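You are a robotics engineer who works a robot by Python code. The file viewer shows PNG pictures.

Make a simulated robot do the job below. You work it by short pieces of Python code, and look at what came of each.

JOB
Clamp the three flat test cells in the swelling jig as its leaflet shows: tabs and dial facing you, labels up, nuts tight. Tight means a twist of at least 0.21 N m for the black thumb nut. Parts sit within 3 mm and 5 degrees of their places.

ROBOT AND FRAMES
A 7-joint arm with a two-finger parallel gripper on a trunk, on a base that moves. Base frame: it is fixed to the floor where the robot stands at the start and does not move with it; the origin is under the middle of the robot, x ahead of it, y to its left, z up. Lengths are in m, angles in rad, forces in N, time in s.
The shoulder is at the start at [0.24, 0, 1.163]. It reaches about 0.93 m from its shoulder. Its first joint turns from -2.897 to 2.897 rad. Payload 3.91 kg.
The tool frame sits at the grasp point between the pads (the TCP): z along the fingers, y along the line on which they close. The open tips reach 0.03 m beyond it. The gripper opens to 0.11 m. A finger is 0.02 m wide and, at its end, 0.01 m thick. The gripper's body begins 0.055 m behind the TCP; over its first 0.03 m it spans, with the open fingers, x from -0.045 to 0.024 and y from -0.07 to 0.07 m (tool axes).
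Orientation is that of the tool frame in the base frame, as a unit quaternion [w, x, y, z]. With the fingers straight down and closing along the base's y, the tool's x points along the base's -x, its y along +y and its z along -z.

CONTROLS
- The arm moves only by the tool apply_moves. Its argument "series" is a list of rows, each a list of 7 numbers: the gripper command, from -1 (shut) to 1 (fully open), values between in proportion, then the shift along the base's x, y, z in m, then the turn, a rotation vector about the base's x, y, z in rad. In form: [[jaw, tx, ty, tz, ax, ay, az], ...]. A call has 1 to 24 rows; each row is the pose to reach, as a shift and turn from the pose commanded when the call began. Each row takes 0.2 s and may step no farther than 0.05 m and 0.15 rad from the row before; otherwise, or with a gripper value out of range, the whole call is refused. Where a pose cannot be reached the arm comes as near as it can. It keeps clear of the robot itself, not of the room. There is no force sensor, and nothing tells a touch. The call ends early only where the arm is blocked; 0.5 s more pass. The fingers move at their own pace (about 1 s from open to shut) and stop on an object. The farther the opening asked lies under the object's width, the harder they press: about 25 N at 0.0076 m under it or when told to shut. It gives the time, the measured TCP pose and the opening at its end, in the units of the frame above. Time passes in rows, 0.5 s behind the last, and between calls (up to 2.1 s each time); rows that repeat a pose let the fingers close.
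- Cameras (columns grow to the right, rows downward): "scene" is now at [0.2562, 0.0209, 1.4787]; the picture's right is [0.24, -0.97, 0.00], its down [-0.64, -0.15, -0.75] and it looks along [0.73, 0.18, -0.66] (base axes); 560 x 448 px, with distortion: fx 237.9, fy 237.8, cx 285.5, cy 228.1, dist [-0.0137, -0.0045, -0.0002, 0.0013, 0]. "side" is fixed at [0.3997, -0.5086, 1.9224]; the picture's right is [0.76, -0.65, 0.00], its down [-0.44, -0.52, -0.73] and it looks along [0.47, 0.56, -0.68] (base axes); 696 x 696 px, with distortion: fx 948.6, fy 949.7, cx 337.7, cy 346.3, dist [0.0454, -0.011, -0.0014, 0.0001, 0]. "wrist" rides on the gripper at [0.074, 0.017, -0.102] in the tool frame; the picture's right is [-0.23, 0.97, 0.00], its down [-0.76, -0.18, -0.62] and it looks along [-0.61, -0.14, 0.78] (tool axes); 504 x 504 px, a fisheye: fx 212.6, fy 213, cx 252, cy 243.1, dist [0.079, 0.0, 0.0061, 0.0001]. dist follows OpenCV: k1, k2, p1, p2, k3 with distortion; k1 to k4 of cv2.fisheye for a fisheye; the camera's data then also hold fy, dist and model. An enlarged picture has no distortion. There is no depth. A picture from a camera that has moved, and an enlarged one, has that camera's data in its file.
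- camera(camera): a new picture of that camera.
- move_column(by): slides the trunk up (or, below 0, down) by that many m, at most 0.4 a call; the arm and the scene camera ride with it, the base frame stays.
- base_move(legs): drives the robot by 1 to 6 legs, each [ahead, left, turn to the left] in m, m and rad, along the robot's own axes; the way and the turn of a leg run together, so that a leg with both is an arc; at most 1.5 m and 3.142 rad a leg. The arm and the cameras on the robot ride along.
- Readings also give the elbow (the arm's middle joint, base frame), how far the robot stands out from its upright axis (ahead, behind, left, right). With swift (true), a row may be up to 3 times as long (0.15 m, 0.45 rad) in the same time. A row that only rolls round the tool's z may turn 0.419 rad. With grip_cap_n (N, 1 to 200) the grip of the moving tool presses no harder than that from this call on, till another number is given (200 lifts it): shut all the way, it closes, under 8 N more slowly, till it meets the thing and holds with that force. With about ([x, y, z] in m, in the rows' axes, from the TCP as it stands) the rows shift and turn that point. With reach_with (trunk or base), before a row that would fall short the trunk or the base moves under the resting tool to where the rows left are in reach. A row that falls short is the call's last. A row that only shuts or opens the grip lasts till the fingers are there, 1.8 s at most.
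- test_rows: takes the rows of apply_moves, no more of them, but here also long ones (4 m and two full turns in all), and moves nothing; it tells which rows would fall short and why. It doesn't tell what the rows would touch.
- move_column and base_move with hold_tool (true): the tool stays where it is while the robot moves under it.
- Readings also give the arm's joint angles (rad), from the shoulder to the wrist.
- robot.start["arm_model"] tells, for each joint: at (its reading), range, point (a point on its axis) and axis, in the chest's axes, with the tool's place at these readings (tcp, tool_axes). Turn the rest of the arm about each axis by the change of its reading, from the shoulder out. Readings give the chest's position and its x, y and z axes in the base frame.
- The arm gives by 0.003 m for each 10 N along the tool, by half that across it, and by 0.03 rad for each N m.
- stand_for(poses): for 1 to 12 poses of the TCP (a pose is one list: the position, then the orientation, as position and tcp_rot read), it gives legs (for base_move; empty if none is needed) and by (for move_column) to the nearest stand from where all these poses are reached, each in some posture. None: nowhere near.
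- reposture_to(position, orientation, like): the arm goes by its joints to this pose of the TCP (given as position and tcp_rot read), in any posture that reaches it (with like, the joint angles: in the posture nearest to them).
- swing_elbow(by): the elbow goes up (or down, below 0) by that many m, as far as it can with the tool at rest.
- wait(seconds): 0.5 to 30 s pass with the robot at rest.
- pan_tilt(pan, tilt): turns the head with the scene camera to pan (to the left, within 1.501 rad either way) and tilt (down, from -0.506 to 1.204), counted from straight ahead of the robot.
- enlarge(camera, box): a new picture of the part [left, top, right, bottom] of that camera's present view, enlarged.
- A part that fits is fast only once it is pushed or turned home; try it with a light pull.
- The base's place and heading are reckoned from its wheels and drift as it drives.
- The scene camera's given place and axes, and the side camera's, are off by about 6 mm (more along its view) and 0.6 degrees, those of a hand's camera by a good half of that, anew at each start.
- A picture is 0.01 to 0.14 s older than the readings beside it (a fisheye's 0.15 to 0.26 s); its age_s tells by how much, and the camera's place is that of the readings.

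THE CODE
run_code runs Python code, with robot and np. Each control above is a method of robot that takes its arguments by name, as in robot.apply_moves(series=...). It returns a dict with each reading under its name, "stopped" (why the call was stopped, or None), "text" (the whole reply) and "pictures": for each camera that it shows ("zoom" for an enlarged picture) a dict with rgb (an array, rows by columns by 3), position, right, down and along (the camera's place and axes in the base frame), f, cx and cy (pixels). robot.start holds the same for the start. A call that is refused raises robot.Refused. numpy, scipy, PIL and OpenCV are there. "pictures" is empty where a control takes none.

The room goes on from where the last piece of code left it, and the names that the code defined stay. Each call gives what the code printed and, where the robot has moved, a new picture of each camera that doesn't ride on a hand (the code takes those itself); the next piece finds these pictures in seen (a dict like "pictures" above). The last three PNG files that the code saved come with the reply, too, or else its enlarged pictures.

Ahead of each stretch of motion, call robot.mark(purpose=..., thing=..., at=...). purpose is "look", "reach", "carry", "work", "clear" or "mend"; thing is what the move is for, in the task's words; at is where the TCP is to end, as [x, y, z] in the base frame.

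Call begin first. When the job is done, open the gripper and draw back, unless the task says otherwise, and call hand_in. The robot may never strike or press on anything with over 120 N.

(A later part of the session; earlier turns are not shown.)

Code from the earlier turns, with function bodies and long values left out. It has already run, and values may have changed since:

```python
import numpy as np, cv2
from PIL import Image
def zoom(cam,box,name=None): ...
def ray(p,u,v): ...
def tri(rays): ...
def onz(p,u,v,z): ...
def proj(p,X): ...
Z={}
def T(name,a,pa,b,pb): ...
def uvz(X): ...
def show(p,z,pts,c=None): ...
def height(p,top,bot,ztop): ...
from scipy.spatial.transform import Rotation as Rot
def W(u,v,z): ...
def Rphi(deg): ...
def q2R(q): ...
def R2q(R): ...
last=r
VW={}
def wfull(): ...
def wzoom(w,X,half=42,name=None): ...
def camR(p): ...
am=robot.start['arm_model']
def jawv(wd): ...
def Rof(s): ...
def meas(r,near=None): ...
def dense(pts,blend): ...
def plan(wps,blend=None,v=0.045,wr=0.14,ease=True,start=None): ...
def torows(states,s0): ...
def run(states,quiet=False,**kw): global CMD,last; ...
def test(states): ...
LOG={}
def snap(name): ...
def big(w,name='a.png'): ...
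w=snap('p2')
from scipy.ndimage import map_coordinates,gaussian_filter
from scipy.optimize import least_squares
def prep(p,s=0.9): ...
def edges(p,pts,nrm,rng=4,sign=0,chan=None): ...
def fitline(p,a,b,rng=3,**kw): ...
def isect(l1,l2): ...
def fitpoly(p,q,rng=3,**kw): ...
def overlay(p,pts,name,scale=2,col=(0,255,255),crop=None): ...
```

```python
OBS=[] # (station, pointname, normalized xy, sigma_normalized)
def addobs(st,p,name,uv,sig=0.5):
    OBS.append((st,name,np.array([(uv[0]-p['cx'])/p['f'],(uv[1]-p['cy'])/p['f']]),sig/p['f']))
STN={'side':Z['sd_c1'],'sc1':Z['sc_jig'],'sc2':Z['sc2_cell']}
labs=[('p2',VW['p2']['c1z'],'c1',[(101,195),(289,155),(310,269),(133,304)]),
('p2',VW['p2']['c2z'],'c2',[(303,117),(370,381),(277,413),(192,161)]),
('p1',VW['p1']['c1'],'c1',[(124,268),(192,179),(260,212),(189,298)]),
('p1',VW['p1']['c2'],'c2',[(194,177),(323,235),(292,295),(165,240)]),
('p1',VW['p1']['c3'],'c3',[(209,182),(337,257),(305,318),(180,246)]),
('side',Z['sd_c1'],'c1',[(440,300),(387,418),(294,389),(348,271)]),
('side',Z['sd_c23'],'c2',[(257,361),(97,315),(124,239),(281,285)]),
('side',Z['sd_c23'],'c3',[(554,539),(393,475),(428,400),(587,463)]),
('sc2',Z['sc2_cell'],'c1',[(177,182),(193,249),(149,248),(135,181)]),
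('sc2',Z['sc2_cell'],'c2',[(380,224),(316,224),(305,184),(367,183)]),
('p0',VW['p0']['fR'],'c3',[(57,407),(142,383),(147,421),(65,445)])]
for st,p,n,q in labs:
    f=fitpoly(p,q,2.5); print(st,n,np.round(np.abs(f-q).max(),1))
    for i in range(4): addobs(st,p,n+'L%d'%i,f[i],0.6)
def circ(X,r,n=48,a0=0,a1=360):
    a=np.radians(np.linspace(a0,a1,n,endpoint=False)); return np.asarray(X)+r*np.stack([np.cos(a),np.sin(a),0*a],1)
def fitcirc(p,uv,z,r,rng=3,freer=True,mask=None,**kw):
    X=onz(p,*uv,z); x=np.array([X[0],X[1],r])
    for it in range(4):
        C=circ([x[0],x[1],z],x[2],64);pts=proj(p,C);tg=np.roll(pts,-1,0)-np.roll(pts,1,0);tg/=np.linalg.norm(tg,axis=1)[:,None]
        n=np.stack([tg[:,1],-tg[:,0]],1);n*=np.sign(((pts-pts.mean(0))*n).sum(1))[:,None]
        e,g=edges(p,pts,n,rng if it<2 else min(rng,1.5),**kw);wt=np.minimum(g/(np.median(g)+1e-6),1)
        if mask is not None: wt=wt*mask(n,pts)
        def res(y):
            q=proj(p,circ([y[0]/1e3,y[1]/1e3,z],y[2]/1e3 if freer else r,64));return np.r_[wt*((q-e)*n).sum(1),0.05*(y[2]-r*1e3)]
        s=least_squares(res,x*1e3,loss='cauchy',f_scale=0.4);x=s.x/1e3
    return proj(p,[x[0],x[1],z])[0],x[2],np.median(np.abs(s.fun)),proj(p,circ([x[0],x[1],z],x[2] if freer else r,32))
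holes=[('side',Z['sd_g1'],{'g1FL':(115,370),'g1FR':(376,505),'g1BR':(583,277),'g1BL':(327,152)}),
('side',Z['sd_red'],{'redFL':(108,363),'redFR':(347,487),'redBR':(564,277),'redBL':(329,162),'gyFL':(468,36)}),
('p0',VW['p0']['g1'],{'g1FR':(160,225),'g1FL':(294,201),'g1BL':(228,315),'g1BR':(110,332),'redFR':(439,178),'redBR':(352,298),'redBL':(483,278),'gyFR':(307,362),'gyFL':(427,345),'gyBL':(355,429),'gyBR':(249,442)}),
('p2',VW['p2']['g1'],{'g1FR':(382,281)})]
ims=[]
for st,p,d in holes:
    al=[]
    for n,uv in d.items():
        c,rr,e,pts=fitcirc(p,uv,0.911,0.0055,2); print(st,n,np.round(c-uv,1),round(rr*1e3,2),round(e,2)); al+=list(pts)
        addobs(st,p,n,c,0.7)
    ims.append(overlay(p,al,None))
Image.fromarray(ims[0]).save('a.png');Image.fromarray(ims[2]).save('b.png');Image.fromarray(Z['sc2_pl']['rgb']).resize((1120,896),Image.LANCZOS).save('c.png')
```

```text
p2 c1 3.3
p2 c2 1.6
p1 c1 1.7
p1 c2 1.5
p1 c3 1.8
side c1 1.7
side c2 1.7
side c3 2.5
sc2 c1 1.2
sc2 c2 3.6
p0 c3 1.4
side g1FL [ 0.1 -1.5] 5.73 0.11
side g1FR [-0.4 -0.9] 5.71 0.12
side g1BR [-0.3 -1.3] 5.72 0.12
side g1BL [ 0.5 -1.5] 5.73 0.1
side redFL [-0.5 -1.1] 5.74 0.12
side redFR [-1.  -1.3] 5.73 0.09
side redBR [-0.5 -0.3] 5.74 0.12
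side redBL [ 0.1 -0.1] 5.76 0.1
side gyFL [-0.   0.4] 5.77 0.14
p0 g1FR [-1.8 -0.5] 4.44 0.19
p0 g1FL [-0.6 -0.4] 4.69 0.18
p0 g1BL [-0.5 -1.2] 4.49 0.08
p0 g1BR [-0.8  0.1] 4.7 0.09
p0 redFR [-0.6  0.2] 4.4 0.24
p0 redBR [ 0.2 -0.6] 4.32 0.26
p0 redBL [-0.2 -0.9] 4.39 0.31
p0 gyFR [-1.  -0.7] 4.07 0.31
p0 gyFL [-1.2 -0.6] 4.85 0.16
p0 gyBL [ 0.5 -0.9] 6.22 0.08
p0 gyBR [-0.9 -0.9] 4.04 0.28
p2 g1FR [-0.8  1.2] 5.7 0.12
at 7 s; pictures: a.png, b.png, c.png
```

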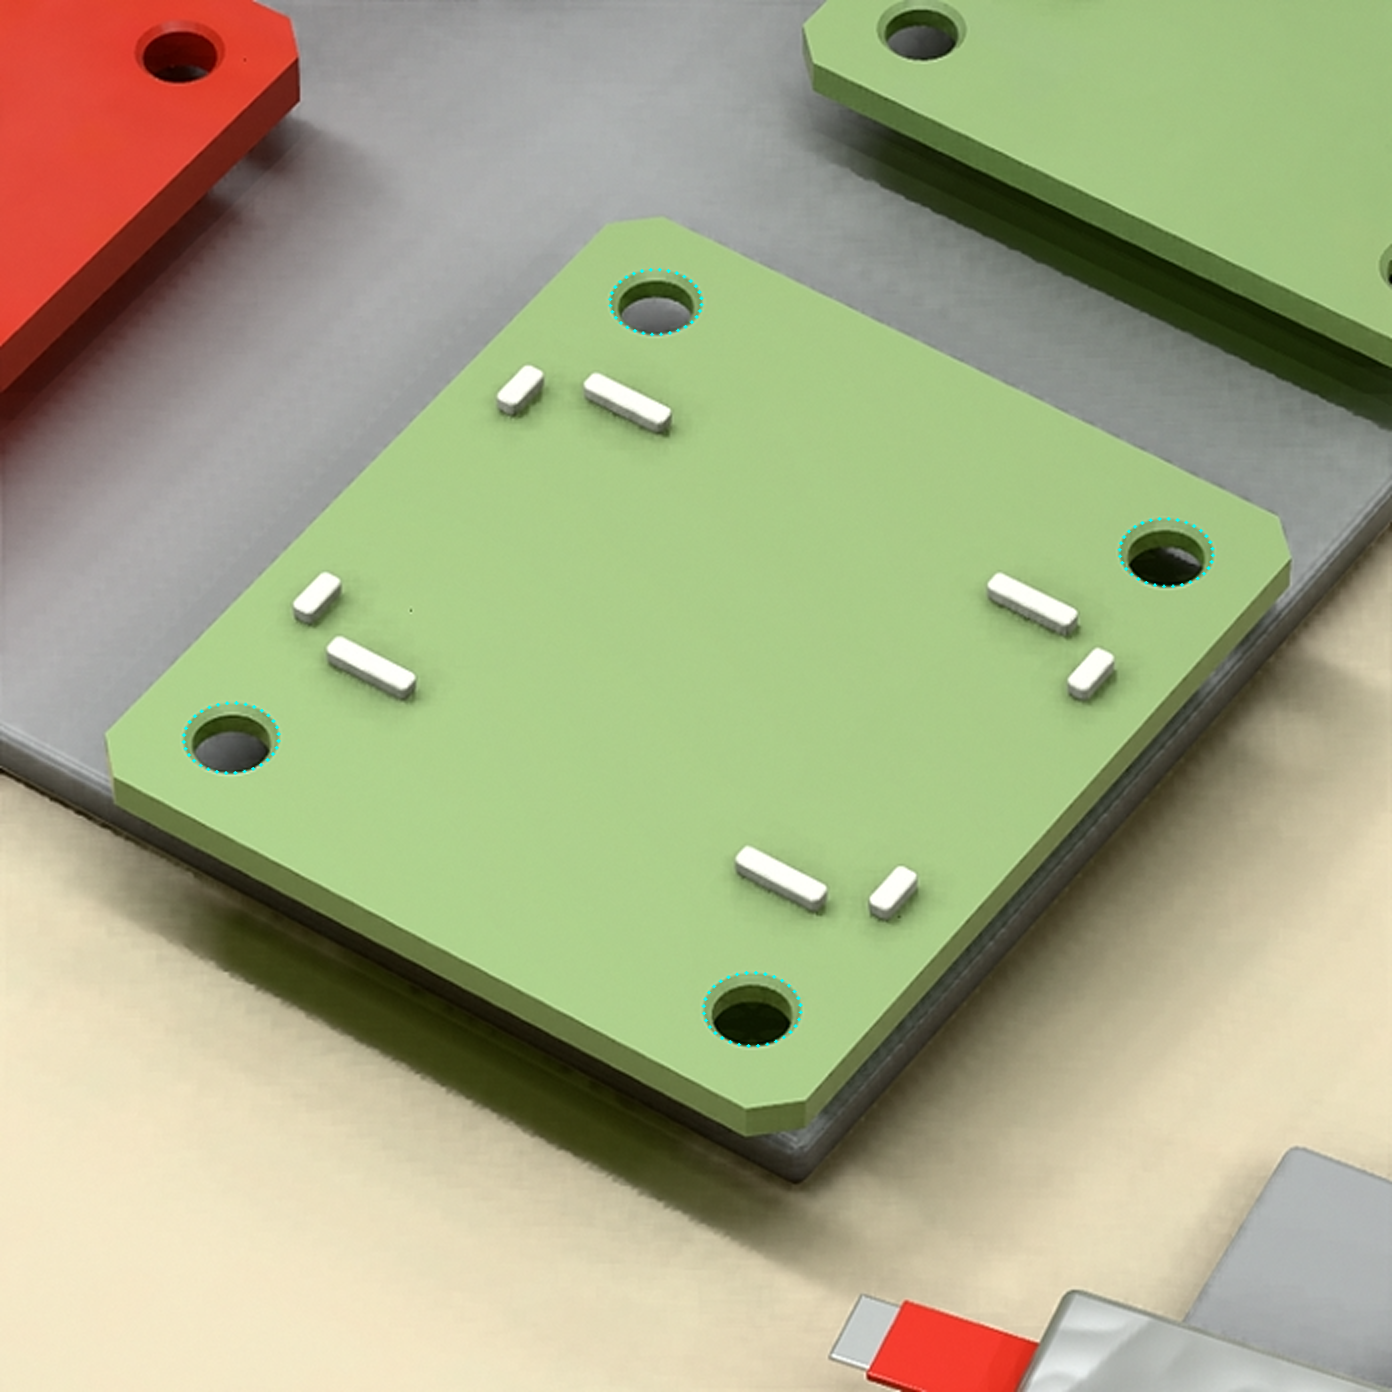

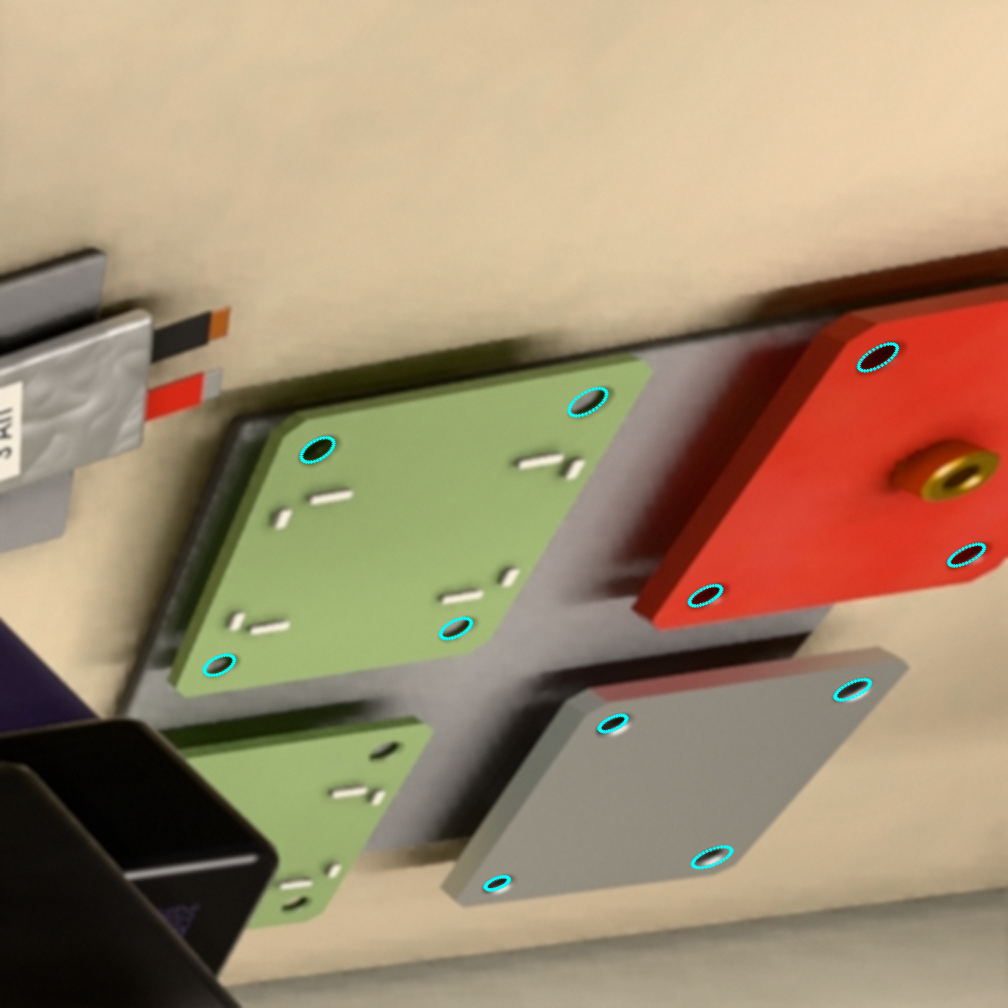

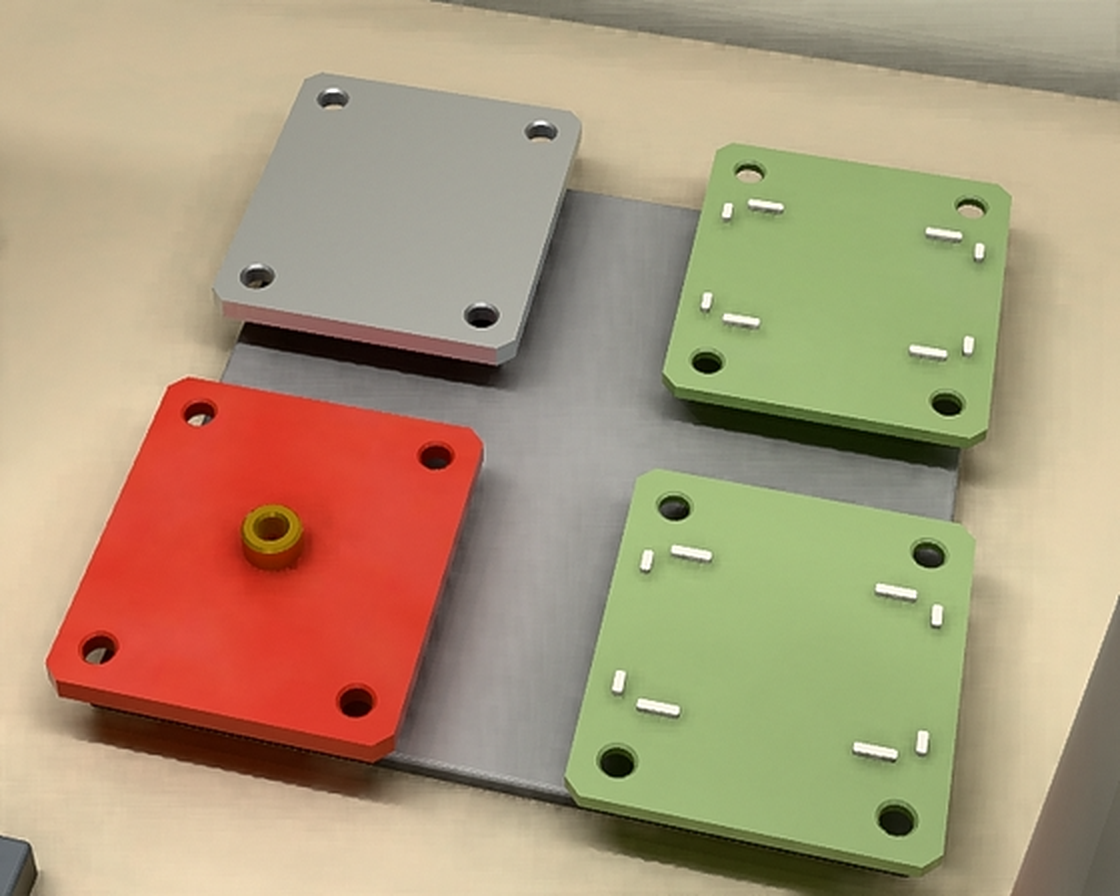

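```python
OBS=[o for o in OBS if not (o[0]=='p0' and o[1][:2] in('g1','re','gy'))]
for n,uv in holes[2][2].items(): addobs('p0',VW['p0']['g1'],n,np.array(uv)-0.5,1.2)
hs=[('sc2',Z['sc2_pl'],{'redFL':(49.5,323.5),'redFR':(178,350),'redBR':(217.5,227.5),'redBL':(99.5,206),'gyFL':(128,137),'gyFR':(240.5,157),'gyBR':(270,65),'gyBL':(166,48.5),
 'g1FL':(308,380.5),'g1FR':(448,409.5),'g1BR':(464,276),'g1BL':(336.5,253),'g2FL':(353,180),'g2FR':(473,201),'g2BR':(485,103),'g2BL':(374.5,85)}),
 ('side',Z['sd_pl'],{'gyFR':(331,268),'gyBL':(314,132),'gyBR':(423,180),'g2FL':(442,325),'g2FR':(562,381),'g2BL':(531,233),'g2BR':(648,286)})]
for st,p,d in hs:
    for n,uv in d.items():
        c,rr,e,pts=fitcirc(p,uv,0.911,0.0057,1.2,freer=False); addobs(st,p,n,(c+uv)/2,0.7)
for n,uv in {'redFL':(96,290),'redFR':(217,287),'redBL':(114,208),'redBR':(226,205),'gyFL':(124,158),'gyFR':(231,156),'gyBL':(137,93),'gyBR':(238,91),'g1FL':(334,288),'g1FR':(454,286),'g1BL':(335,205),'g1BR':(446,203),'g2FL':(335,158),'g2FR':(443,156),'g2BL':(336,92),'g2BR':(437,90)}.items(): addobs('sc1',Z['sc_pl'],n,np.array(uv)-.5,1.0)
for st,p,d in [('side',Z['sd_j6'],{'rodFL':(65,211),'rodFR':(346,367),'rodBR':(572,176),'rodBL':(293,31)}),('sc2',Z['sc2_jig'],{'rodFL':(79,200.5),'rodFR':(287,249),'rodBR':(372,85),'rodBL':(181,45)})]:
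    for n,uv in d.items():
        c,rr,e,pts=fitcirc(p,uv,0.9845,0.003,1.5); print(st,n,np.round(c-uv,1),round(rr*1e3,2),round(e,2)); addobs(st,p,n,c,0.7)
for n,uv in {'rodFL':(127,200),'rodFR':(302,196),'rodBL':(164,111),'rodBR':(326,107)}.items(): addobs('sc1',Z['sc_jig'],n,np.array(uv)-.5,1.0)
def FK(r):
    T=np.eye(4)
    for q,q0,pt,ax in zip(r['joint angles'],am['at'],am['point'],am['axis']):
        ax=np.array(ax)/np.linalg.norm(ax);Rj=Rot.from_rotvec(ax*(q-q0)).as_matrix();Tj=np.eye(4);Tj[:3,:3]=Rj;Tj[:3,3]=pt-Rj@pt;T=T@Tj
    C=np.array(r['chest axes']).T
    return np.array(r['chest position'])+C@(T[:3,:3]@am['tcp']+T[:3,3]),C@T[:3,:3]@np.array(am['tool_axes']).T
Rm0=np.array([[-0.228,-0.761,-0.607],[0.9737,-0.178,-0.142],[0,-0.6237,0.7817]]);u_,s_,vt=np.linalg.svd(Rm0);Rm0=u_@vt;tm0=np.array([0.074,0.0175,-0.102])
def cmp(k):
    L=LOG[k];pf,Rf=FK(L['r']);w=VW[k]['full'];Rc=camR(w)@Rm0.T;pc=w['position']-Rc@tm0
    pr=np.array(L['r']['position']);Rr=q2R(L['r']['tcp_rot']);pk=W(*L['cmd'][:3]);Rk=Rof(L['cmd'])
    print(k,*[ '%s %s %s |'%(n,np.round(uvz(p-pk)*1e3,1),np.round(uvz(Rot.from_matrix(R@Rk.T).as_rotvec())*1e3,1)) for n,p,R in [('fk',pf,Rf),('tcp',pr,Rr),('cam',pc,Rc)]])
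for k in ['p0','p1','p2']: cmp(k)
for k in ['p0','p1','p2']:
    L=LOG[k];pf,Rf=FK(L['r']);w=VW[k]['full'];print(Rf.T@(w['position']-pf),Rot.from_matrix(Rm0.T@Rf.T@camR(w)).as_rotvec())
```

```text
side rodFL [-0.4 -0.1] 2.98 0.1
side rodFR [-0.6  0.1] 2.96 0.1
side rodBR [-1.2  0.2] 2.94 0.08
side rodBL [ 0.1 -0.9] 2.95 0.06
sc2 rodFL [-1.5 -0.1] 2.9 0.12
sc2 rodFR [-1.3  0.6] 2.96 0.11
sc2 rodBR [-1.4 -0.1] 2.94 0.08
sc2 rodBL [-1.5 -0.3] 2.94 0.11
p0 fk [ 0.4  1.2 -1.4] [-0.6 -0.2  1.4] | tcp [ 0. -0.  0.] [ 0.  0. -0.] | cam [-1.2  1.3 -0.2] [1.4 0.6 0.7] |
p1 fk [ 0.7  1.7 -1.2] [-2.9  0.1  3.9] | tcp [ 1.2  0.4 -0.8] [-2.6  1.2  3.9] | cam [ 1.6  1.  -1.2] [-6.6  2.   4.5] |
p2 fk [ 0.1  1.8 -2.1] [1.8 3.6 1.7] | tcp [ 0.1  0.5 -1.3] [1.5 4.2 3.2] | cam [-0.2  2.2 -1.4] [0.1 3.7 3.6] |
[ 0.0755  0.0174 -0.1034] [0.0013 0.0009 0.0017]
[ 0.0736  0.0163 -0.1022] [ 0.0038 -0.0008 -0.0013]
[ 0.0734  0.0176 -0.1028] [ 0.0017  0.0012 -0.0014]
at 7 s; pictures: none, as the robot has not moved
```

```python
FOBS=[] # finger tip corners in the wrist camera: (tool point, xy, sigma)
def addf(p,X,uv,sig=1.5): FOBS.append((np.array(X),np.array([(uv[0]-p['cx'])/p['f'],(uv[1]-p['cy'])/p['f']]),sig/p['f']))
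addf(VW['p0']['fR'],[1,0.055,1],(139,170));addf(VW['p0']['fR'],[-1,0.055,1],(140,305))
addf(VW['p0']['fL'],[1,-0.055,1],(318,140));addf(VW['p0']['fL'],[-1,-0.055,1],(381,250))
PAR={'mount':np.zeros(6),'lab':np.array([20.,38.]),'fing':np.array([10.,30.]),
 'jig':np.array([880,195,984.5,0.]),'g1':np.array([1040,-72,911,0.]),'g2':np.array([1190,-70,911,0.]),'red':np.array([1042,80,913,0.]),'gy':np.array([1192,80,913,0.]),
 'c1':np.array([970,-214,906,102.]),'c2':np.array([997,-305,906,13.]),'c3':np.array([994,-380,906,8.])}
for s in ['side','sc1','sc2','p0','p1','p2']: PAR['@'+s]=np.zeros(6)
def rot2(a): a=np.radians(a);return np.array([[np.cos(a),-np.sin(a)],[np.sin(a),np.cos(a)]])
SG={'FL':(-1,1),'FR':(-1,-1),'BR':(1,-1),'BL':(1,1)}
def objpt(P,n):
    if n in P: return W(*P[n][:3])/1e3
    if n[:3]=='rod': o=P['jig'];l=np.array(SG[n[3:]])*[38,45]
    elif n[2]=='L' and n[0]=='c': o=P[n[:2]];l=np.array([(-1,-1),(-1,1),(1,1),(1,-1)][int(n[3])])*P['lab']/2
    else: o=P[n[:-2]];l=np.array(SG[n[-2:]])*[45,38]
    q=o[:2]+rot2(o[3])@l;return W(q[0],q[1],o[2])/1e3
def mount(P): return tm0+P['mount'][:3]/1e3,Rot.from_rotvec(P['mount'][3:]/1e3).as_matrix()@Rm0
FKC={}
def toolpose(P,s):
    if s not in FKC: FKC[s]=FK(LOG[s]['r'])
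    p,R=FKC[s];d=P.get('@'+s,np.zeros(6));return p+d[:3]/1e3,Rot.from_rotvec(d[3:]/1e3).as_matrix()@R
def campose(P,s):
    if s in STN:
        d=P['@'+s];return STN[s]['position']+d[:3]/1e3,Rot.from_rotvec(d[3:]/1e3).as_matrix()@camR(STN[s])
    p,R=toolpose(P,s);t,Rm=mount(P);return p+R@t,R@Rm
EXTRA=[]
def BA(fix=(),show=True):
    global PAR
    keys=[k for k in PAR if k not in fix];sz=np.cumsum([0]+[len(PAR[k]) for k in keys])
    def un(x): P=dict(PAR);P.update({k:x[sz[i]:sz[i+1]] for i,k in enumerate(keys)});return P
    def res(x):
        P=un(x);C={s:campose(P,s) for s in {o[0] for o in OBS}};X={n:objpt(P,n) for n in {o[1] for o in OBS}};out=[]
        for s,n,xy,sg in OBS:
            c=C[s][1].T@(X[n]-C[s][0]);out.append((c[:2]/c[2]-xy)/sg)
        t,Rm=mount(P)
        for Xf,xy,sg in FOBS:
            c=Rm.T@(Xf*[P['fing'][0]/1e3,1,P['fing'][1]/1e3]-t);out.append((c[:2]/c[2]-xy)/sg)
        out.append(P['mount']/[3,3,3,6,6,6]);out.append((P['fing']-[10,30])/[1,0.5])
        for k in keys:
            if k[0]=='@': out.append(P[k]/([8,8,8,15,15,15] if k[1:] in STN else [.4,.4,.4,1,1,1]))
        for f in EXTRA: out.append(np.atleast_1d(f(P)))
        return np.concatenate(out)
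    s=least_squares(res,np.concatenate([PAR[k] for k in keys]),loss='soft_l1',f_scale=2.0)
    PAR=un(s.x);sd=np.sqrt(np.diag(np.linalg.pinv(s.jac.T@s.jac)))
    if show:
        for i,k in enumerate(keys):
            if show is True or k in show: print(k,np.round(PAR[k],2),'+-',np.round(sd[sz[i]:sz[i+1]],1))
        rr=s.fun[:2*len(OBS)].reshape(-1,2);print('rms',np.sqrt((rr**2).mean()),'bad',[(o[0],o[1],np.round(e,1).tolist()) for o,e in zip(OBS,rr) if np.abs(e).max()>2.5],'fing',np.round(s.fun[2*len(OBS):2*len(OBS)+2*len(FOBS)],1))
BA()
```

```text
mount [-4.33  2.34  6.11 -1.   -3.57 -5.7 ] +- [0.3 0.3 0.6 1.3 1.6 1.6]
lab [22.12 36.05] +- [0.1 0.1]
fing [ 9.77 29.86] +- [0.1 0.5]
jig [884.46 197.83 981.08  -0.6 ] +- [1.1 0.8 1.1 0.1]
g1 [1043.05  -69.27  905.55   -0.78] +- [0.5 0.6 0.8 0.1]
g2 [1191.8   -71.89  906.93   -0.85] +- [0.8 0.8 1.  0.2]
red [1044.77   80.36  908.78   -0.8 ] +- [0.8 0.7 0.9 0.1]
gy [1194.03   77.79  909.8    -0.76] +- [0.9 0.8 1.  0.2]
c1 [ 972.13 -209.08  900.89  101.04] +- [0.4 0.5 0.7 0.2]
c2 [ 999.29 -301.48  900.56   12.86] +- [0.4 0.5 0.7 0.2]
c3 [ 995.91 -376.46  899.71    5.99] +- [0.6 0.5 0.9 0.2]
@side [ 3.51  5.66 -2.97 -1.15  2.08 -7.85] +- [1.9 1.7 1.8 1.3 1.4 1.9]
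@sc1 [  5.06   8.76  -0.34   4.19   2.3  -11.59] +- [1.6 2.9 2.2 2.8 2.1 2.7]
@sc2 [ 0.85  8.93 -2.38  0.98  2.11 -2.09] +- [1.2 2.  1.1 2.3 1.8 2.2]
@p0 [-0.06  0.26 -0.11 -0.13  0.21  0.6 ] +- [0.4 0.4 0.4 0.9 1.  0.9]
@p1 [  0.22  -2.36   0.69   0.41   0.01 -12.83] +- [0.3 0.5 0.4 1.  0.9 1.7]
@p2 [-0.18  0.55 -0.46 -0.01 -0.19  2.41] +- [0.4 0.4 0.4 1.  1.  1.5]
rms 1.5339795009431174 bad [('p2', 'c1L0', [3.9, 0.1]), ('p2', 'c1L1', [-2.6, 0.6]), ('p2', 'c1L2', [0.7, -3.3]), ('sc2', 'c2L0', [19.0, -0.5]), ('sc2', 'c2L1', [-2.6, 0.4]), ('sc2', 'c2L2', [-3.1, 0.0]), ('sc2', 'c2L3', [8.1, 0.6])] fing [ 0.3  0.5 -0.4 -0.5  0.3 -0.6  0.2  0.7]
at 7 s; pictures: none, as the robot has not moved
```

```python
def nrm(p,q): q=np.array(q);return (q-[p['cx'],p['cy']])/p['f']
def pix(p,xy): return np.array(xy)*p['f']+[p['cx'],p['cy']]
pa=VW['p2']['c1'];pb=VW['p2']['c1z'];pc=wzoom(w,W(0.967,-0.205,0.906),52)
q0=nrm(pb,[(190,449),(238,441),(248,496),(201,503)])
def shift(p1,p2):
    M=np.array([[p2['f']/p1['f'],0,p2['cx']-p1['cx']*p2['f']/p1['f']],[0,p2['f']/p1['f'],p2['cy']-p1['cy']*p2['f']/p1['f']]])
    a=cv2.warpAffine(cv2.cvtColor(p1['rgb'],cv2.COLOR_RGB2GRAY).astype(np.float32),M,(504,504));b=cv2.cvtColor(p2['rgb'],cv2.COLOR_RGB2GRAY).astype(np.float32)
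    cc,Wm=cv2.findTransformECC(b[30:-30,30:-30],a[30:-30,30:-30],np.eye(2,3,dtype=np.float32),cv2.MOTION_AFFINE,(3,100,1e-6),None,3);return cc,Wm
print(shift(pa,pb));print(shift(pc,pb))
for p in [w,pa,pb,pc]: print(p['position'],p['along'],p['age_s'],p['f'],p['cx'],p['cy'])
print(VW['p1']['full']['age_s'],VW['p1']['c1']['age_s'])
```

```text
(0.9946759140108954, array([[ 1.0001, -0.0003, -0.1182],
       [-0.0002,  0.9994,  0.105 ]], dtype=float32))
(0.9997218666361828, array([[ 1.0001,  0.    , -0.0111],
       [ 0.0001,  1.    , -0.0153]], dtype=float32))
[ 1.0051 -0.0124  1.0856] [-0.1582  0.6032 -0.7817] 0.189 212.6 252.0 243.1
[ 1.0051 -0.0124  1.0856] [-0.1582  0.6032 -0.7817] 0.189 669.5 255.5 473.1
[ 1.0051 -0.0124  1.0856] [-0.1582  0.6032 -0.7817] 0.189 933.3 257.0 543.6
[ 1.0051 -0.0124  1.0856] [-0.1582  0.6032 -0.7817] 0.189 933.3 257.0 543.6
0.179 0.179
at 7 s; pictures: 073_zoom.png
```

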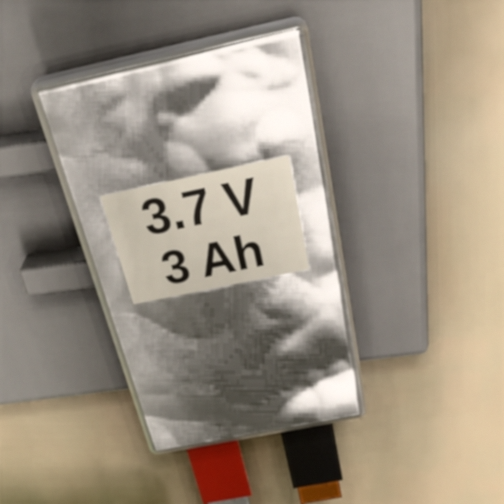

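```python
last=robot.wait(seconds=0.5); print(last['time'],meas(last,102),last['joint angles'])
w=snap('p3'); VW['p3']['c1z']=wzoom(w,W(0.967,-0.205,0.906),52,'a.png'); print(shift(VW['p3']['c1z'],pb)); cmp('p2');cmp('p3'); print(w['age_s'])
VW['p3']['c2z']=wzoom(w,W(1.004,-0.303,0.906),42);VW['p3']['g1']=zoom('wrist',[160,215,244,299])
```

```text
7.7 [  0.967   -0.2044   0.9838 102.181    0.0879   0.2408   0.08  ] [-0.866, 1.723, 1.569, 2.244, 1.447, 1.48, -0.028]
(0.998986635324396, array([[ 0.9999, -0.0003,  0.0431],
       [ 0.0002,  1.0004, -0.2287]], dtype=float32))
p2 fk [ 0.1  1.8 -2.1] [1.8 3.6 1.7] | tcp [ 0.1  0.5 -1.3] [1.5 4.2 3.2] | cam [-0.2  2.2 -1.4] [0.1 3.7 3.6] |
p3 fk [ 0.2  2.5 -2.1] [1.8 3.6 3.7] | tcp [ 0.   0.6 -1.2] [1.5 4.2 3.2] | cam [-0.3  2.3 -1.4] [-0.1  3.8  4.1] |
0.164
at 8 s; pictures: scene, side, a.png
```

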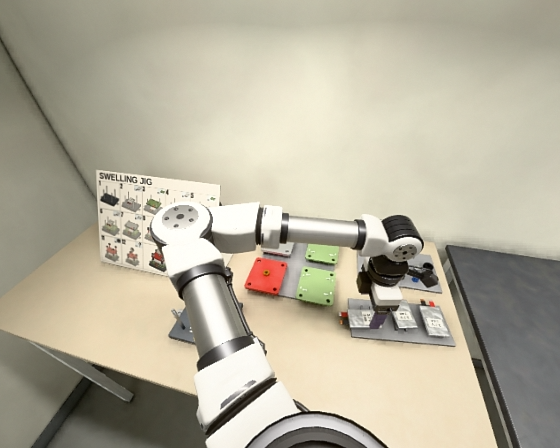

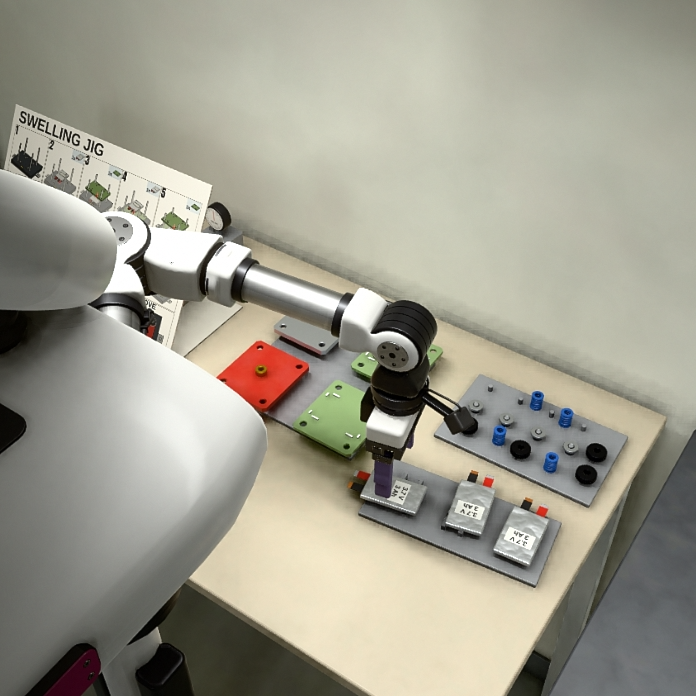

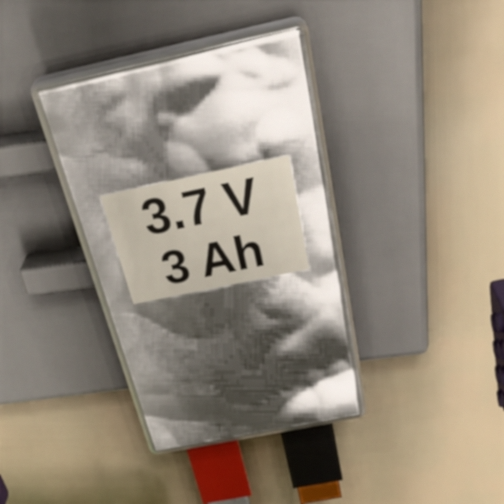

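```python
OBS=[o for o in OBS if not (o[0]=='sc2' and o[1][:2]=='c2')]
for c in ['c1','c2','c3']: PAR[c]=np.r_[PAR[c][:4],0,0]
def objpt(P,n):
    if n in P: return W(*P[n][:3])/1e3
    dz=0
    if n[:3]=='rod': o=P['jig'];l=np.array(SG[n[3:]])*[38,45]
    elif n[2]=='L' and n[0]=='c': o=P[n[:2]];l=np.array([(-1,-1),(-1,1),(1,1),(1,-1)][int(n[3])])*P['lab']/2;dz=np.radians(o[4:6])@l
    else: o=P[n[:-2]];l=np.array(SG[n[-2:]])*[45,38]
    q=o[:2]+rot2(o[3])@l;return W(q[0],q[1],o[2]+dz)/1e3
BA()
al=[]
for st,p,n,q in labs:
    if st in('p1','p2'):
        f=fitpoly(p,q,2.5); im=overlay(p,f,None,col=(255,0,0)); c=(f.mean(0)*2).astype(int); im=np.pad(im,((300,300),(300,300),(0,0)))[c[1]:c[1]+600,c[0]:c[0]+600]; al.append(im)
Image.fromarray(np.vstack([np.hstack(al[:2]),np.hstack(al[2:4])])).save('a.png')
```

```text
mount [-4.38  2.36  6.08 -1.03 -3.18 -5.45] +- [0.3 0.3 0.6 1.3 1.6 1.6]
lab [22.13 36.08] +- [0.1 0.1]
fing [ 9.76 29.86] +- [0.1 0.5]
jig [884.04 197.3  981.64  -0.57] +- [1.1 0.8 1.2 0.1]
g1 [1043.1   -69.2   905.39   -0.75] +- [0.5 0.6 0.8 0.1]
g2 [1192.23  -71.56  906.35   -0.82] +- [0.8 0.8 1.1 0.2]
red [1044.81   80.44  908.67   -0.78] +- [0.8 0.7 0.9 0.1]
gy [1194.4    78.18  909.37   -0.73] +- [0.9 0.9 1.  0.2]
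c1 [ 972.16 -209.06  900.75  101.06   -0.02    0.12] +- [0.4 0.5 0.8 0.2 0.5 0.3]
c2 [ 999.18 -301.53  900.6    12.84   -0.2     0.16] +- [0.4 0.5 0.8 0.2 0.5 0.3]
c3 [ 995.86 -376.48  899.65    6.03   -0.05    0.09] +- [0.6 0.5 0.9 0.2 0.5 0.4]
@side [ 3.87  5.   -3.45 -0.61  2.17 -7.53] +- [1.9 1.8 1.9 1.3 1.5 1.9]
@sc1 [ 6.48  6.92 -0.11  5.6   3.56 -9.97] +- [1.7 2.9 2.2 2.7 2.2 2.7]
@sc2 [ 1.67  6.46 -2.87  4.09  2.82 -0.09] +- [1.2 2.  1.1 2.4 1.8 2.3]
@p0 [-0.05  0.27 -0.09 -0.13  0.16  0.73] +- [0.4 0.4 0.4 0.9 1.  0.9]
@p1 [  0.21  -2.3    0.67   0.41   0.04 -12.91] +- [0.3 0.5 0.4 1.  0.9 1.7]
@p2 [-0.19  0.55 -0.47 -0.05 -0.18  1.88] +- [0.4 0.4 0.4 1.  1.  1.3]
rms 0.672426271080116 bad [('p2', 'c1L0', [3.5, 0.3]), ('p2', 'c1L1', [-3.0, 0.5]), ('p2', 'c1L2', [0.6, -3.4])] fing [ 0.3  0.4 -0.4 -0.5  0.3 -0.5  0.2  0.7]
at 8 s; pictures: a.png
```

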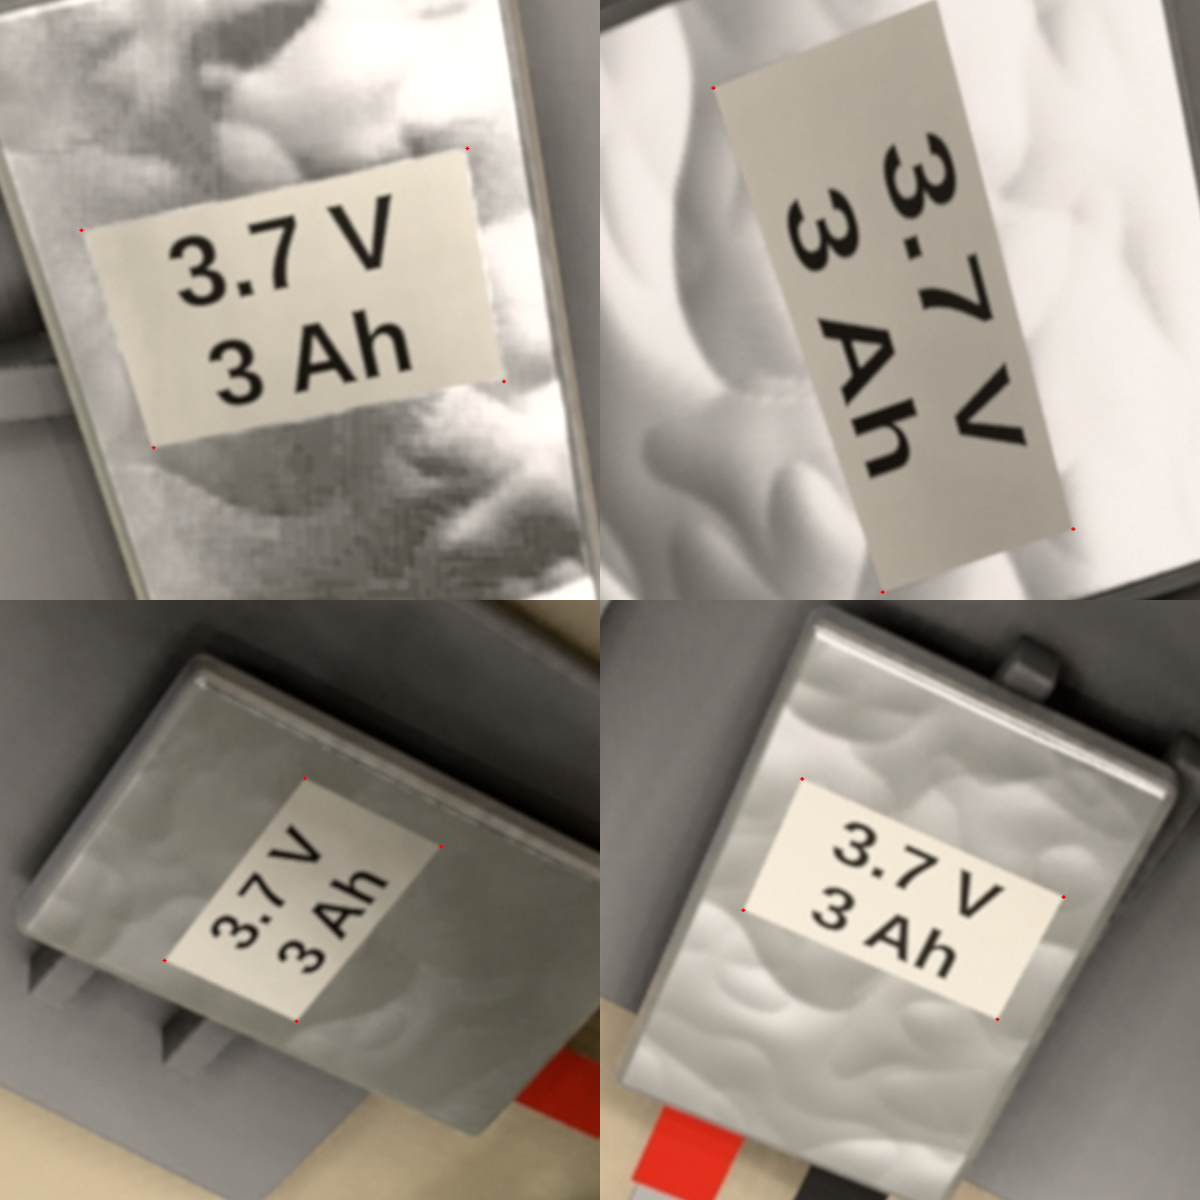

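```python
VW['p3']['fR']=zoom('wrist',[280,160,364,244]);VW['p3']['fL']=zoom('wrist',[135,190,219,274])
def gam(p,g=0.5,s=2): return cv2.resize((255*(p['rgb']/255.)**g).astype(np.uint8),None,fx=s,fy=s,interpolation=cv2.INTER_CUBIC)
Image.fromarray(gam(VW['p3']['fR'])).save('a.png');Image.fromarray(gam(VW['p3']['fL'])).save('b.png')
```

```text
at 8 s; pictures: a.png, b.png
```

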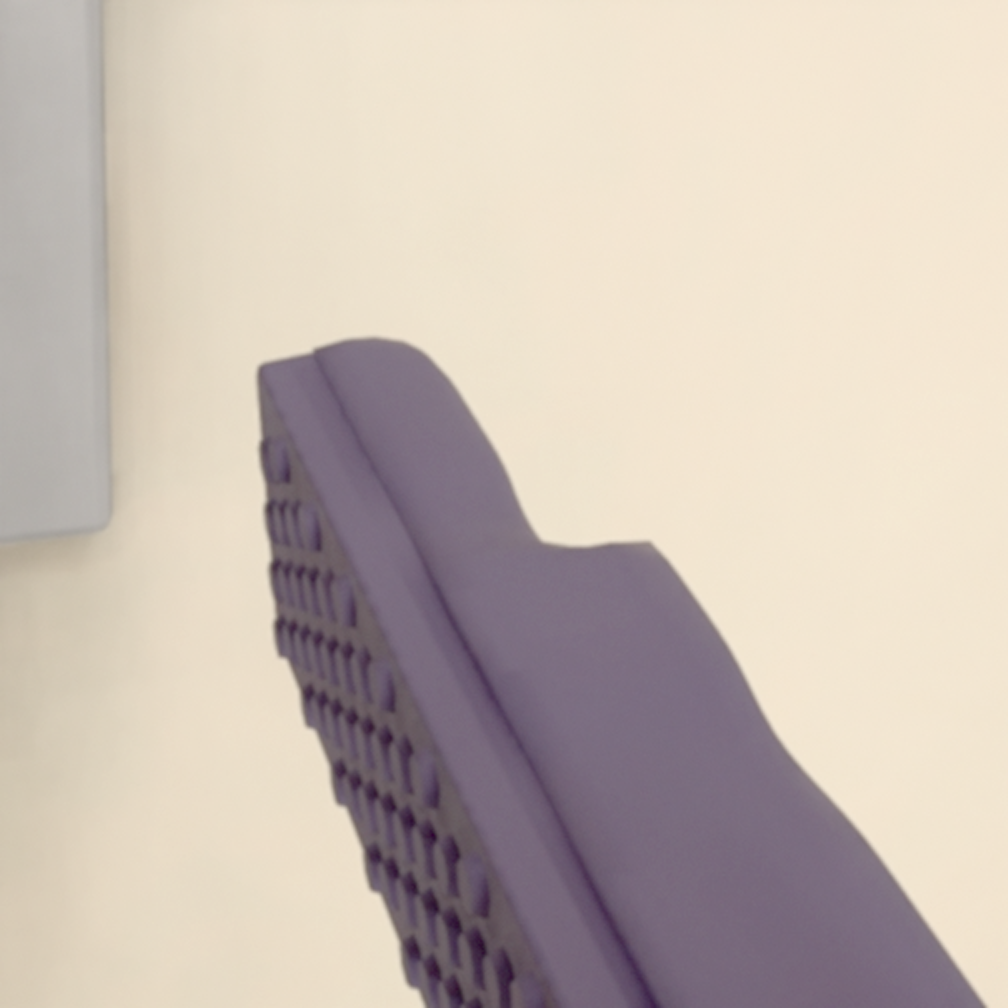

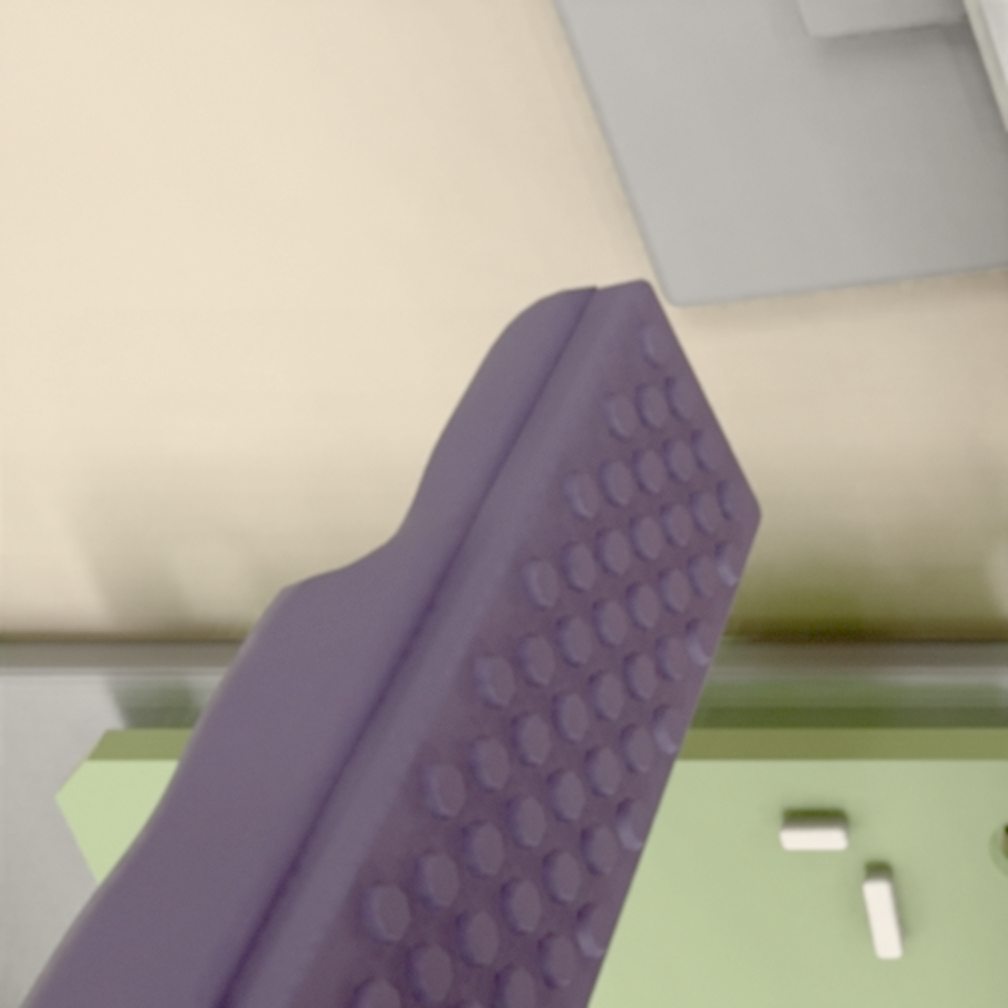

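```python
FOBS.clear()
addf(VW['p0']['fR'],[1,0.05515,1],(138.5,169));addf(VW['p0']['fR'],[-1,0.05515,1],(140,305),3)
addf(VW['p0']['fL'],[1,-0.05515,1],(318,139));addf(VW['p0']['fL'],[-1,-0.05515,1],(381,250))
addf(VW['p3']['fR'],[1,0.04,1],(128.2,182.2),1);addf(VW['p3']['fL'],[1,-0.04,1],(323.2,138.7),1);addf(VW['p3']['fL'],[-1,-0.04,1],(381.2,257.2),1)
PAR['fing']=np.array([9.8,30,0.7])
import inspect
def BA(fix=(),show=True,sp=(.5,.5,.5,2,2,2)):
    global PAR
    keys=[k for k in PAR if k not in fix];sz=np.cumsum([0]+[len(PAR[k]) for k in keys])
    def un(x): P=dict(PAR);P.update({k:x[sz[i]:sz[i+1]] for i,k in enumerate(keys)});return P
    def rob(r): return np.sign(r)*np.sqrt(8*(np.sqrt(1+r*r/4)-1))
    def res(x):
        P=un(x);C={s:campose(P,s) for s in {o[0] for o in OBS}};X={n:objpt(P,n) for n in {o[1] for o in OBS}};out=[]
        for s,n,xy,sg in OBS:
            c=C[s][1].T@(X[n]-C[s][0]);out.append((c[:2]/c[2]-xy)/sg)
        out=[rob(np.concatenate(out))]
        t,Rm=mount(P)
        for Xf,xy,sg in FOBS:
            c=Rm.T@(Xf*[P['fing'][0]/1e3,1,P['fing'][1]/1e3]+[0,np.sign(Xf[1])*P['fing'][2]/1e3,0]-t);out.append((c[:2]/c[2]-xy)/sg)
        out.append(P['mount']/[3,3,3,6,6,6]);out.append((P['fing']-[10,30,0.5])/[1,0.5,1])
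        for k in keys:
            if k[0]=='@': out.append(P[k]/([8,8,8,15,15,15] if k[1:] in STN else np.array(sp)))
        for f in EXTRA: out.append(np.atleast_1d(f(P)))
        return np.concatenate(out)
    s=least_squares(res,np.concatenate([PAR[k] for k in keys]),method='lm')
    PAR=un(s.x);sd=np.sqrt(np.diag(np.linalg.pinv(s.jac.T@s.jac)))
    if show:
        for i,k in enumerate(keys):
            if show is True or k in show: print(k,np.round(PAR[k],2),'+-',np.round(sd[sz[i]:sz[i+1]],1))
        rr=s.fun[:2*len(OBS)].reshape(-1,2);print('cost',round(s.cost,1),'rms',np.sqrt((rr**2).mean()),'bad',[(o[0],o[1],np.round(e,1).tolist()) for o,e in zip(OBS,rr) if np.abs(e).max()>2.5],'fing',np.round(s.fun[2*len(OBS):2*len(OBS)+2*len(FOBS)],1))
OBS=[(s,n,xy,sg*(3 if (s=='p2' and n[:2]=='c1') else 1)) for s,n,xy,sg in OBS]
BA()
```

```text
mount [-3.51  3.    4.02 -0.17 -3.67 -2.79] +- [0.5 0.4 0.9 1.9 2.  1.6]
lab [22.05 36.04] +- [0.1 0.1]
fing [ 9.77 29.89  0.8 ] +- [0.1 0.5 0.3]
jig [883.44 197.19 983.49  -0.51] +- [1.1 0.8 1.3 0.1]
g1 [1042.68  -69.13  907.45   -0.7 ] +- [0.6 0.6 1.1 0.1]
g2 [1191.82  -71.32  908.41   -0.76] +- [0.8 0.8 1.3 0.2]
red [1044.33   80.52  910.62   -0.72] +- [0.8 0.7 1.1 0.1]
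gy [1193.97   78.44  911.33   -0.67] +- [0.9 0.9 1.3 0.2]
c1 [ 971.9  -209.    902.65  101.19    0.03   -0.01] +- [0.5 0.5 1.1 0.2 0.5 0.3]
c2 [ 998.75 -301.53  902.91   12.87    0.05    0.13] +- [0.5 0.5 1.1 0.2 0.5 0.3]
c3 [ 995.58 -376.39  901.83    6.07    0.24    0.09] +- [0.6 0.5 1.2 0.2 0.5 0.4]
@side [ 3.7   4.24 -2.41 -0.24  1.56 -6.61] +- [1.9 1.7 1.9 1.3 1.5 2. ]
@sc1 [ 6.21  6.11  1.47  5.62  3.15 -8.89] +- [1.6 2.8 2.3 2.7 2.1 2.7]
@sc2 [ 1.23  5.73 -1.27  4.66  2.37  0.93] +- [1.2 1.9 1.3 2.3 1.8 2.3]
@p0 [ 0.09  0.27  0.02 -0.16 -0.5   3.4 ] +- [0.5 0.4 0.5 1.6 1.7 1.3]
@p1 [ 0.53 -1.66  0.42  0.24  0.13 -9.52] +- [0.4 0.4 0.4 1.6 1.7 1.4]
@p2 [-0.66  1.32 -0.43 -0.19  0.07  4.55] +- [0.4 0.4 0.4 1.8 1.9 1.6]
cost 67.5 rms 0.5556869988594805 bad [] fing [ 0.6 -0.3 -0.1 -1.5  0.1  0.  -0.4 -0.6 -0.3 -0.1  0.2  0.2  0.4  0.8]
at 8 s; pictures: none, as the robot has not moved
```

```python
PAR['@p3']=PAR['@p2'].copy(); FKC['p3']=FKC['p2']
def cor(p,s):
    o,R=campose(PAR,s);q={k:v for k,v in p.items()};q.update(position=o,right=R[:,0],down=R[:,1],along=R[:,2]);return q
def seg(a,b,n=25): return np.linspace(a,b,n)
def rect(o,lx,ly,z,n=25,off=(0,0)):
    c=[W(*((np.array(o[:2])+rot2(o[3])@(np.array([sx*lx/2,sy*ly/2])+off))/1e3),z/1e3) for sx,sy in [(-1,-1),(-1,1),(1,1),(1,-1)]]
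    return np.vstack([seg(c[i],c[(i+1)%4],n) for i in range(4)])
def loc(o,X): X=uvz(X)*1e3;return np.r_[rot2(-o[3])@(X[:2]-o[:2]),X[2]-o[2]]
for st,p,n,pts in [('side',Z['sd_c1'],'c1',[(209,208),(531,307),(463,470),(131,362)]),('side',Z['sd_c23'],'c2',[(140,116),(351,175),(260,443),(44,377)]),('p3',VW['p3']['c1z'],'c1',[(33,86),(304,20),(362,416),(152,454)])]:
    print(st,n,[np.round(loc(PAR[n],onz(cor(p,st),*q,PAR[n][2]/1e3-0.0005))[:2],1).tolist() for q in pts])
o=PAR['c1']
for nm,st,p in [('a.png','side',Z['sd_c1']),('b.png','p3',VW['p3']['c1z']),('c.png','p1',VW['p1']['c1'])]:
    overlay(p,proj(cor(p,st),np.vstack([rect(o,78,48,o[2]-0.3,off=(6,0)),rect(o,78,48,o[2]-8,10,off=(6,0))])),nm,scale=1.5,col=(255,0,0))
```

```text
side c1 [[47.4, -23.4], [-30.5, -24.6], [-31.5, 24.6], [47.4, 25.1]]
side c2 [[46.7, 24.3], [47.3, -24.8], [-31.5, -24.5], [-31.5, 24.0]]
p3 c1 [[-31.5, -23.7], [-31.8, 24.7], [47.1, 23.8], [47.1, -24.4]]
at 8 s; pictures: a.png, b.png, c.png
```

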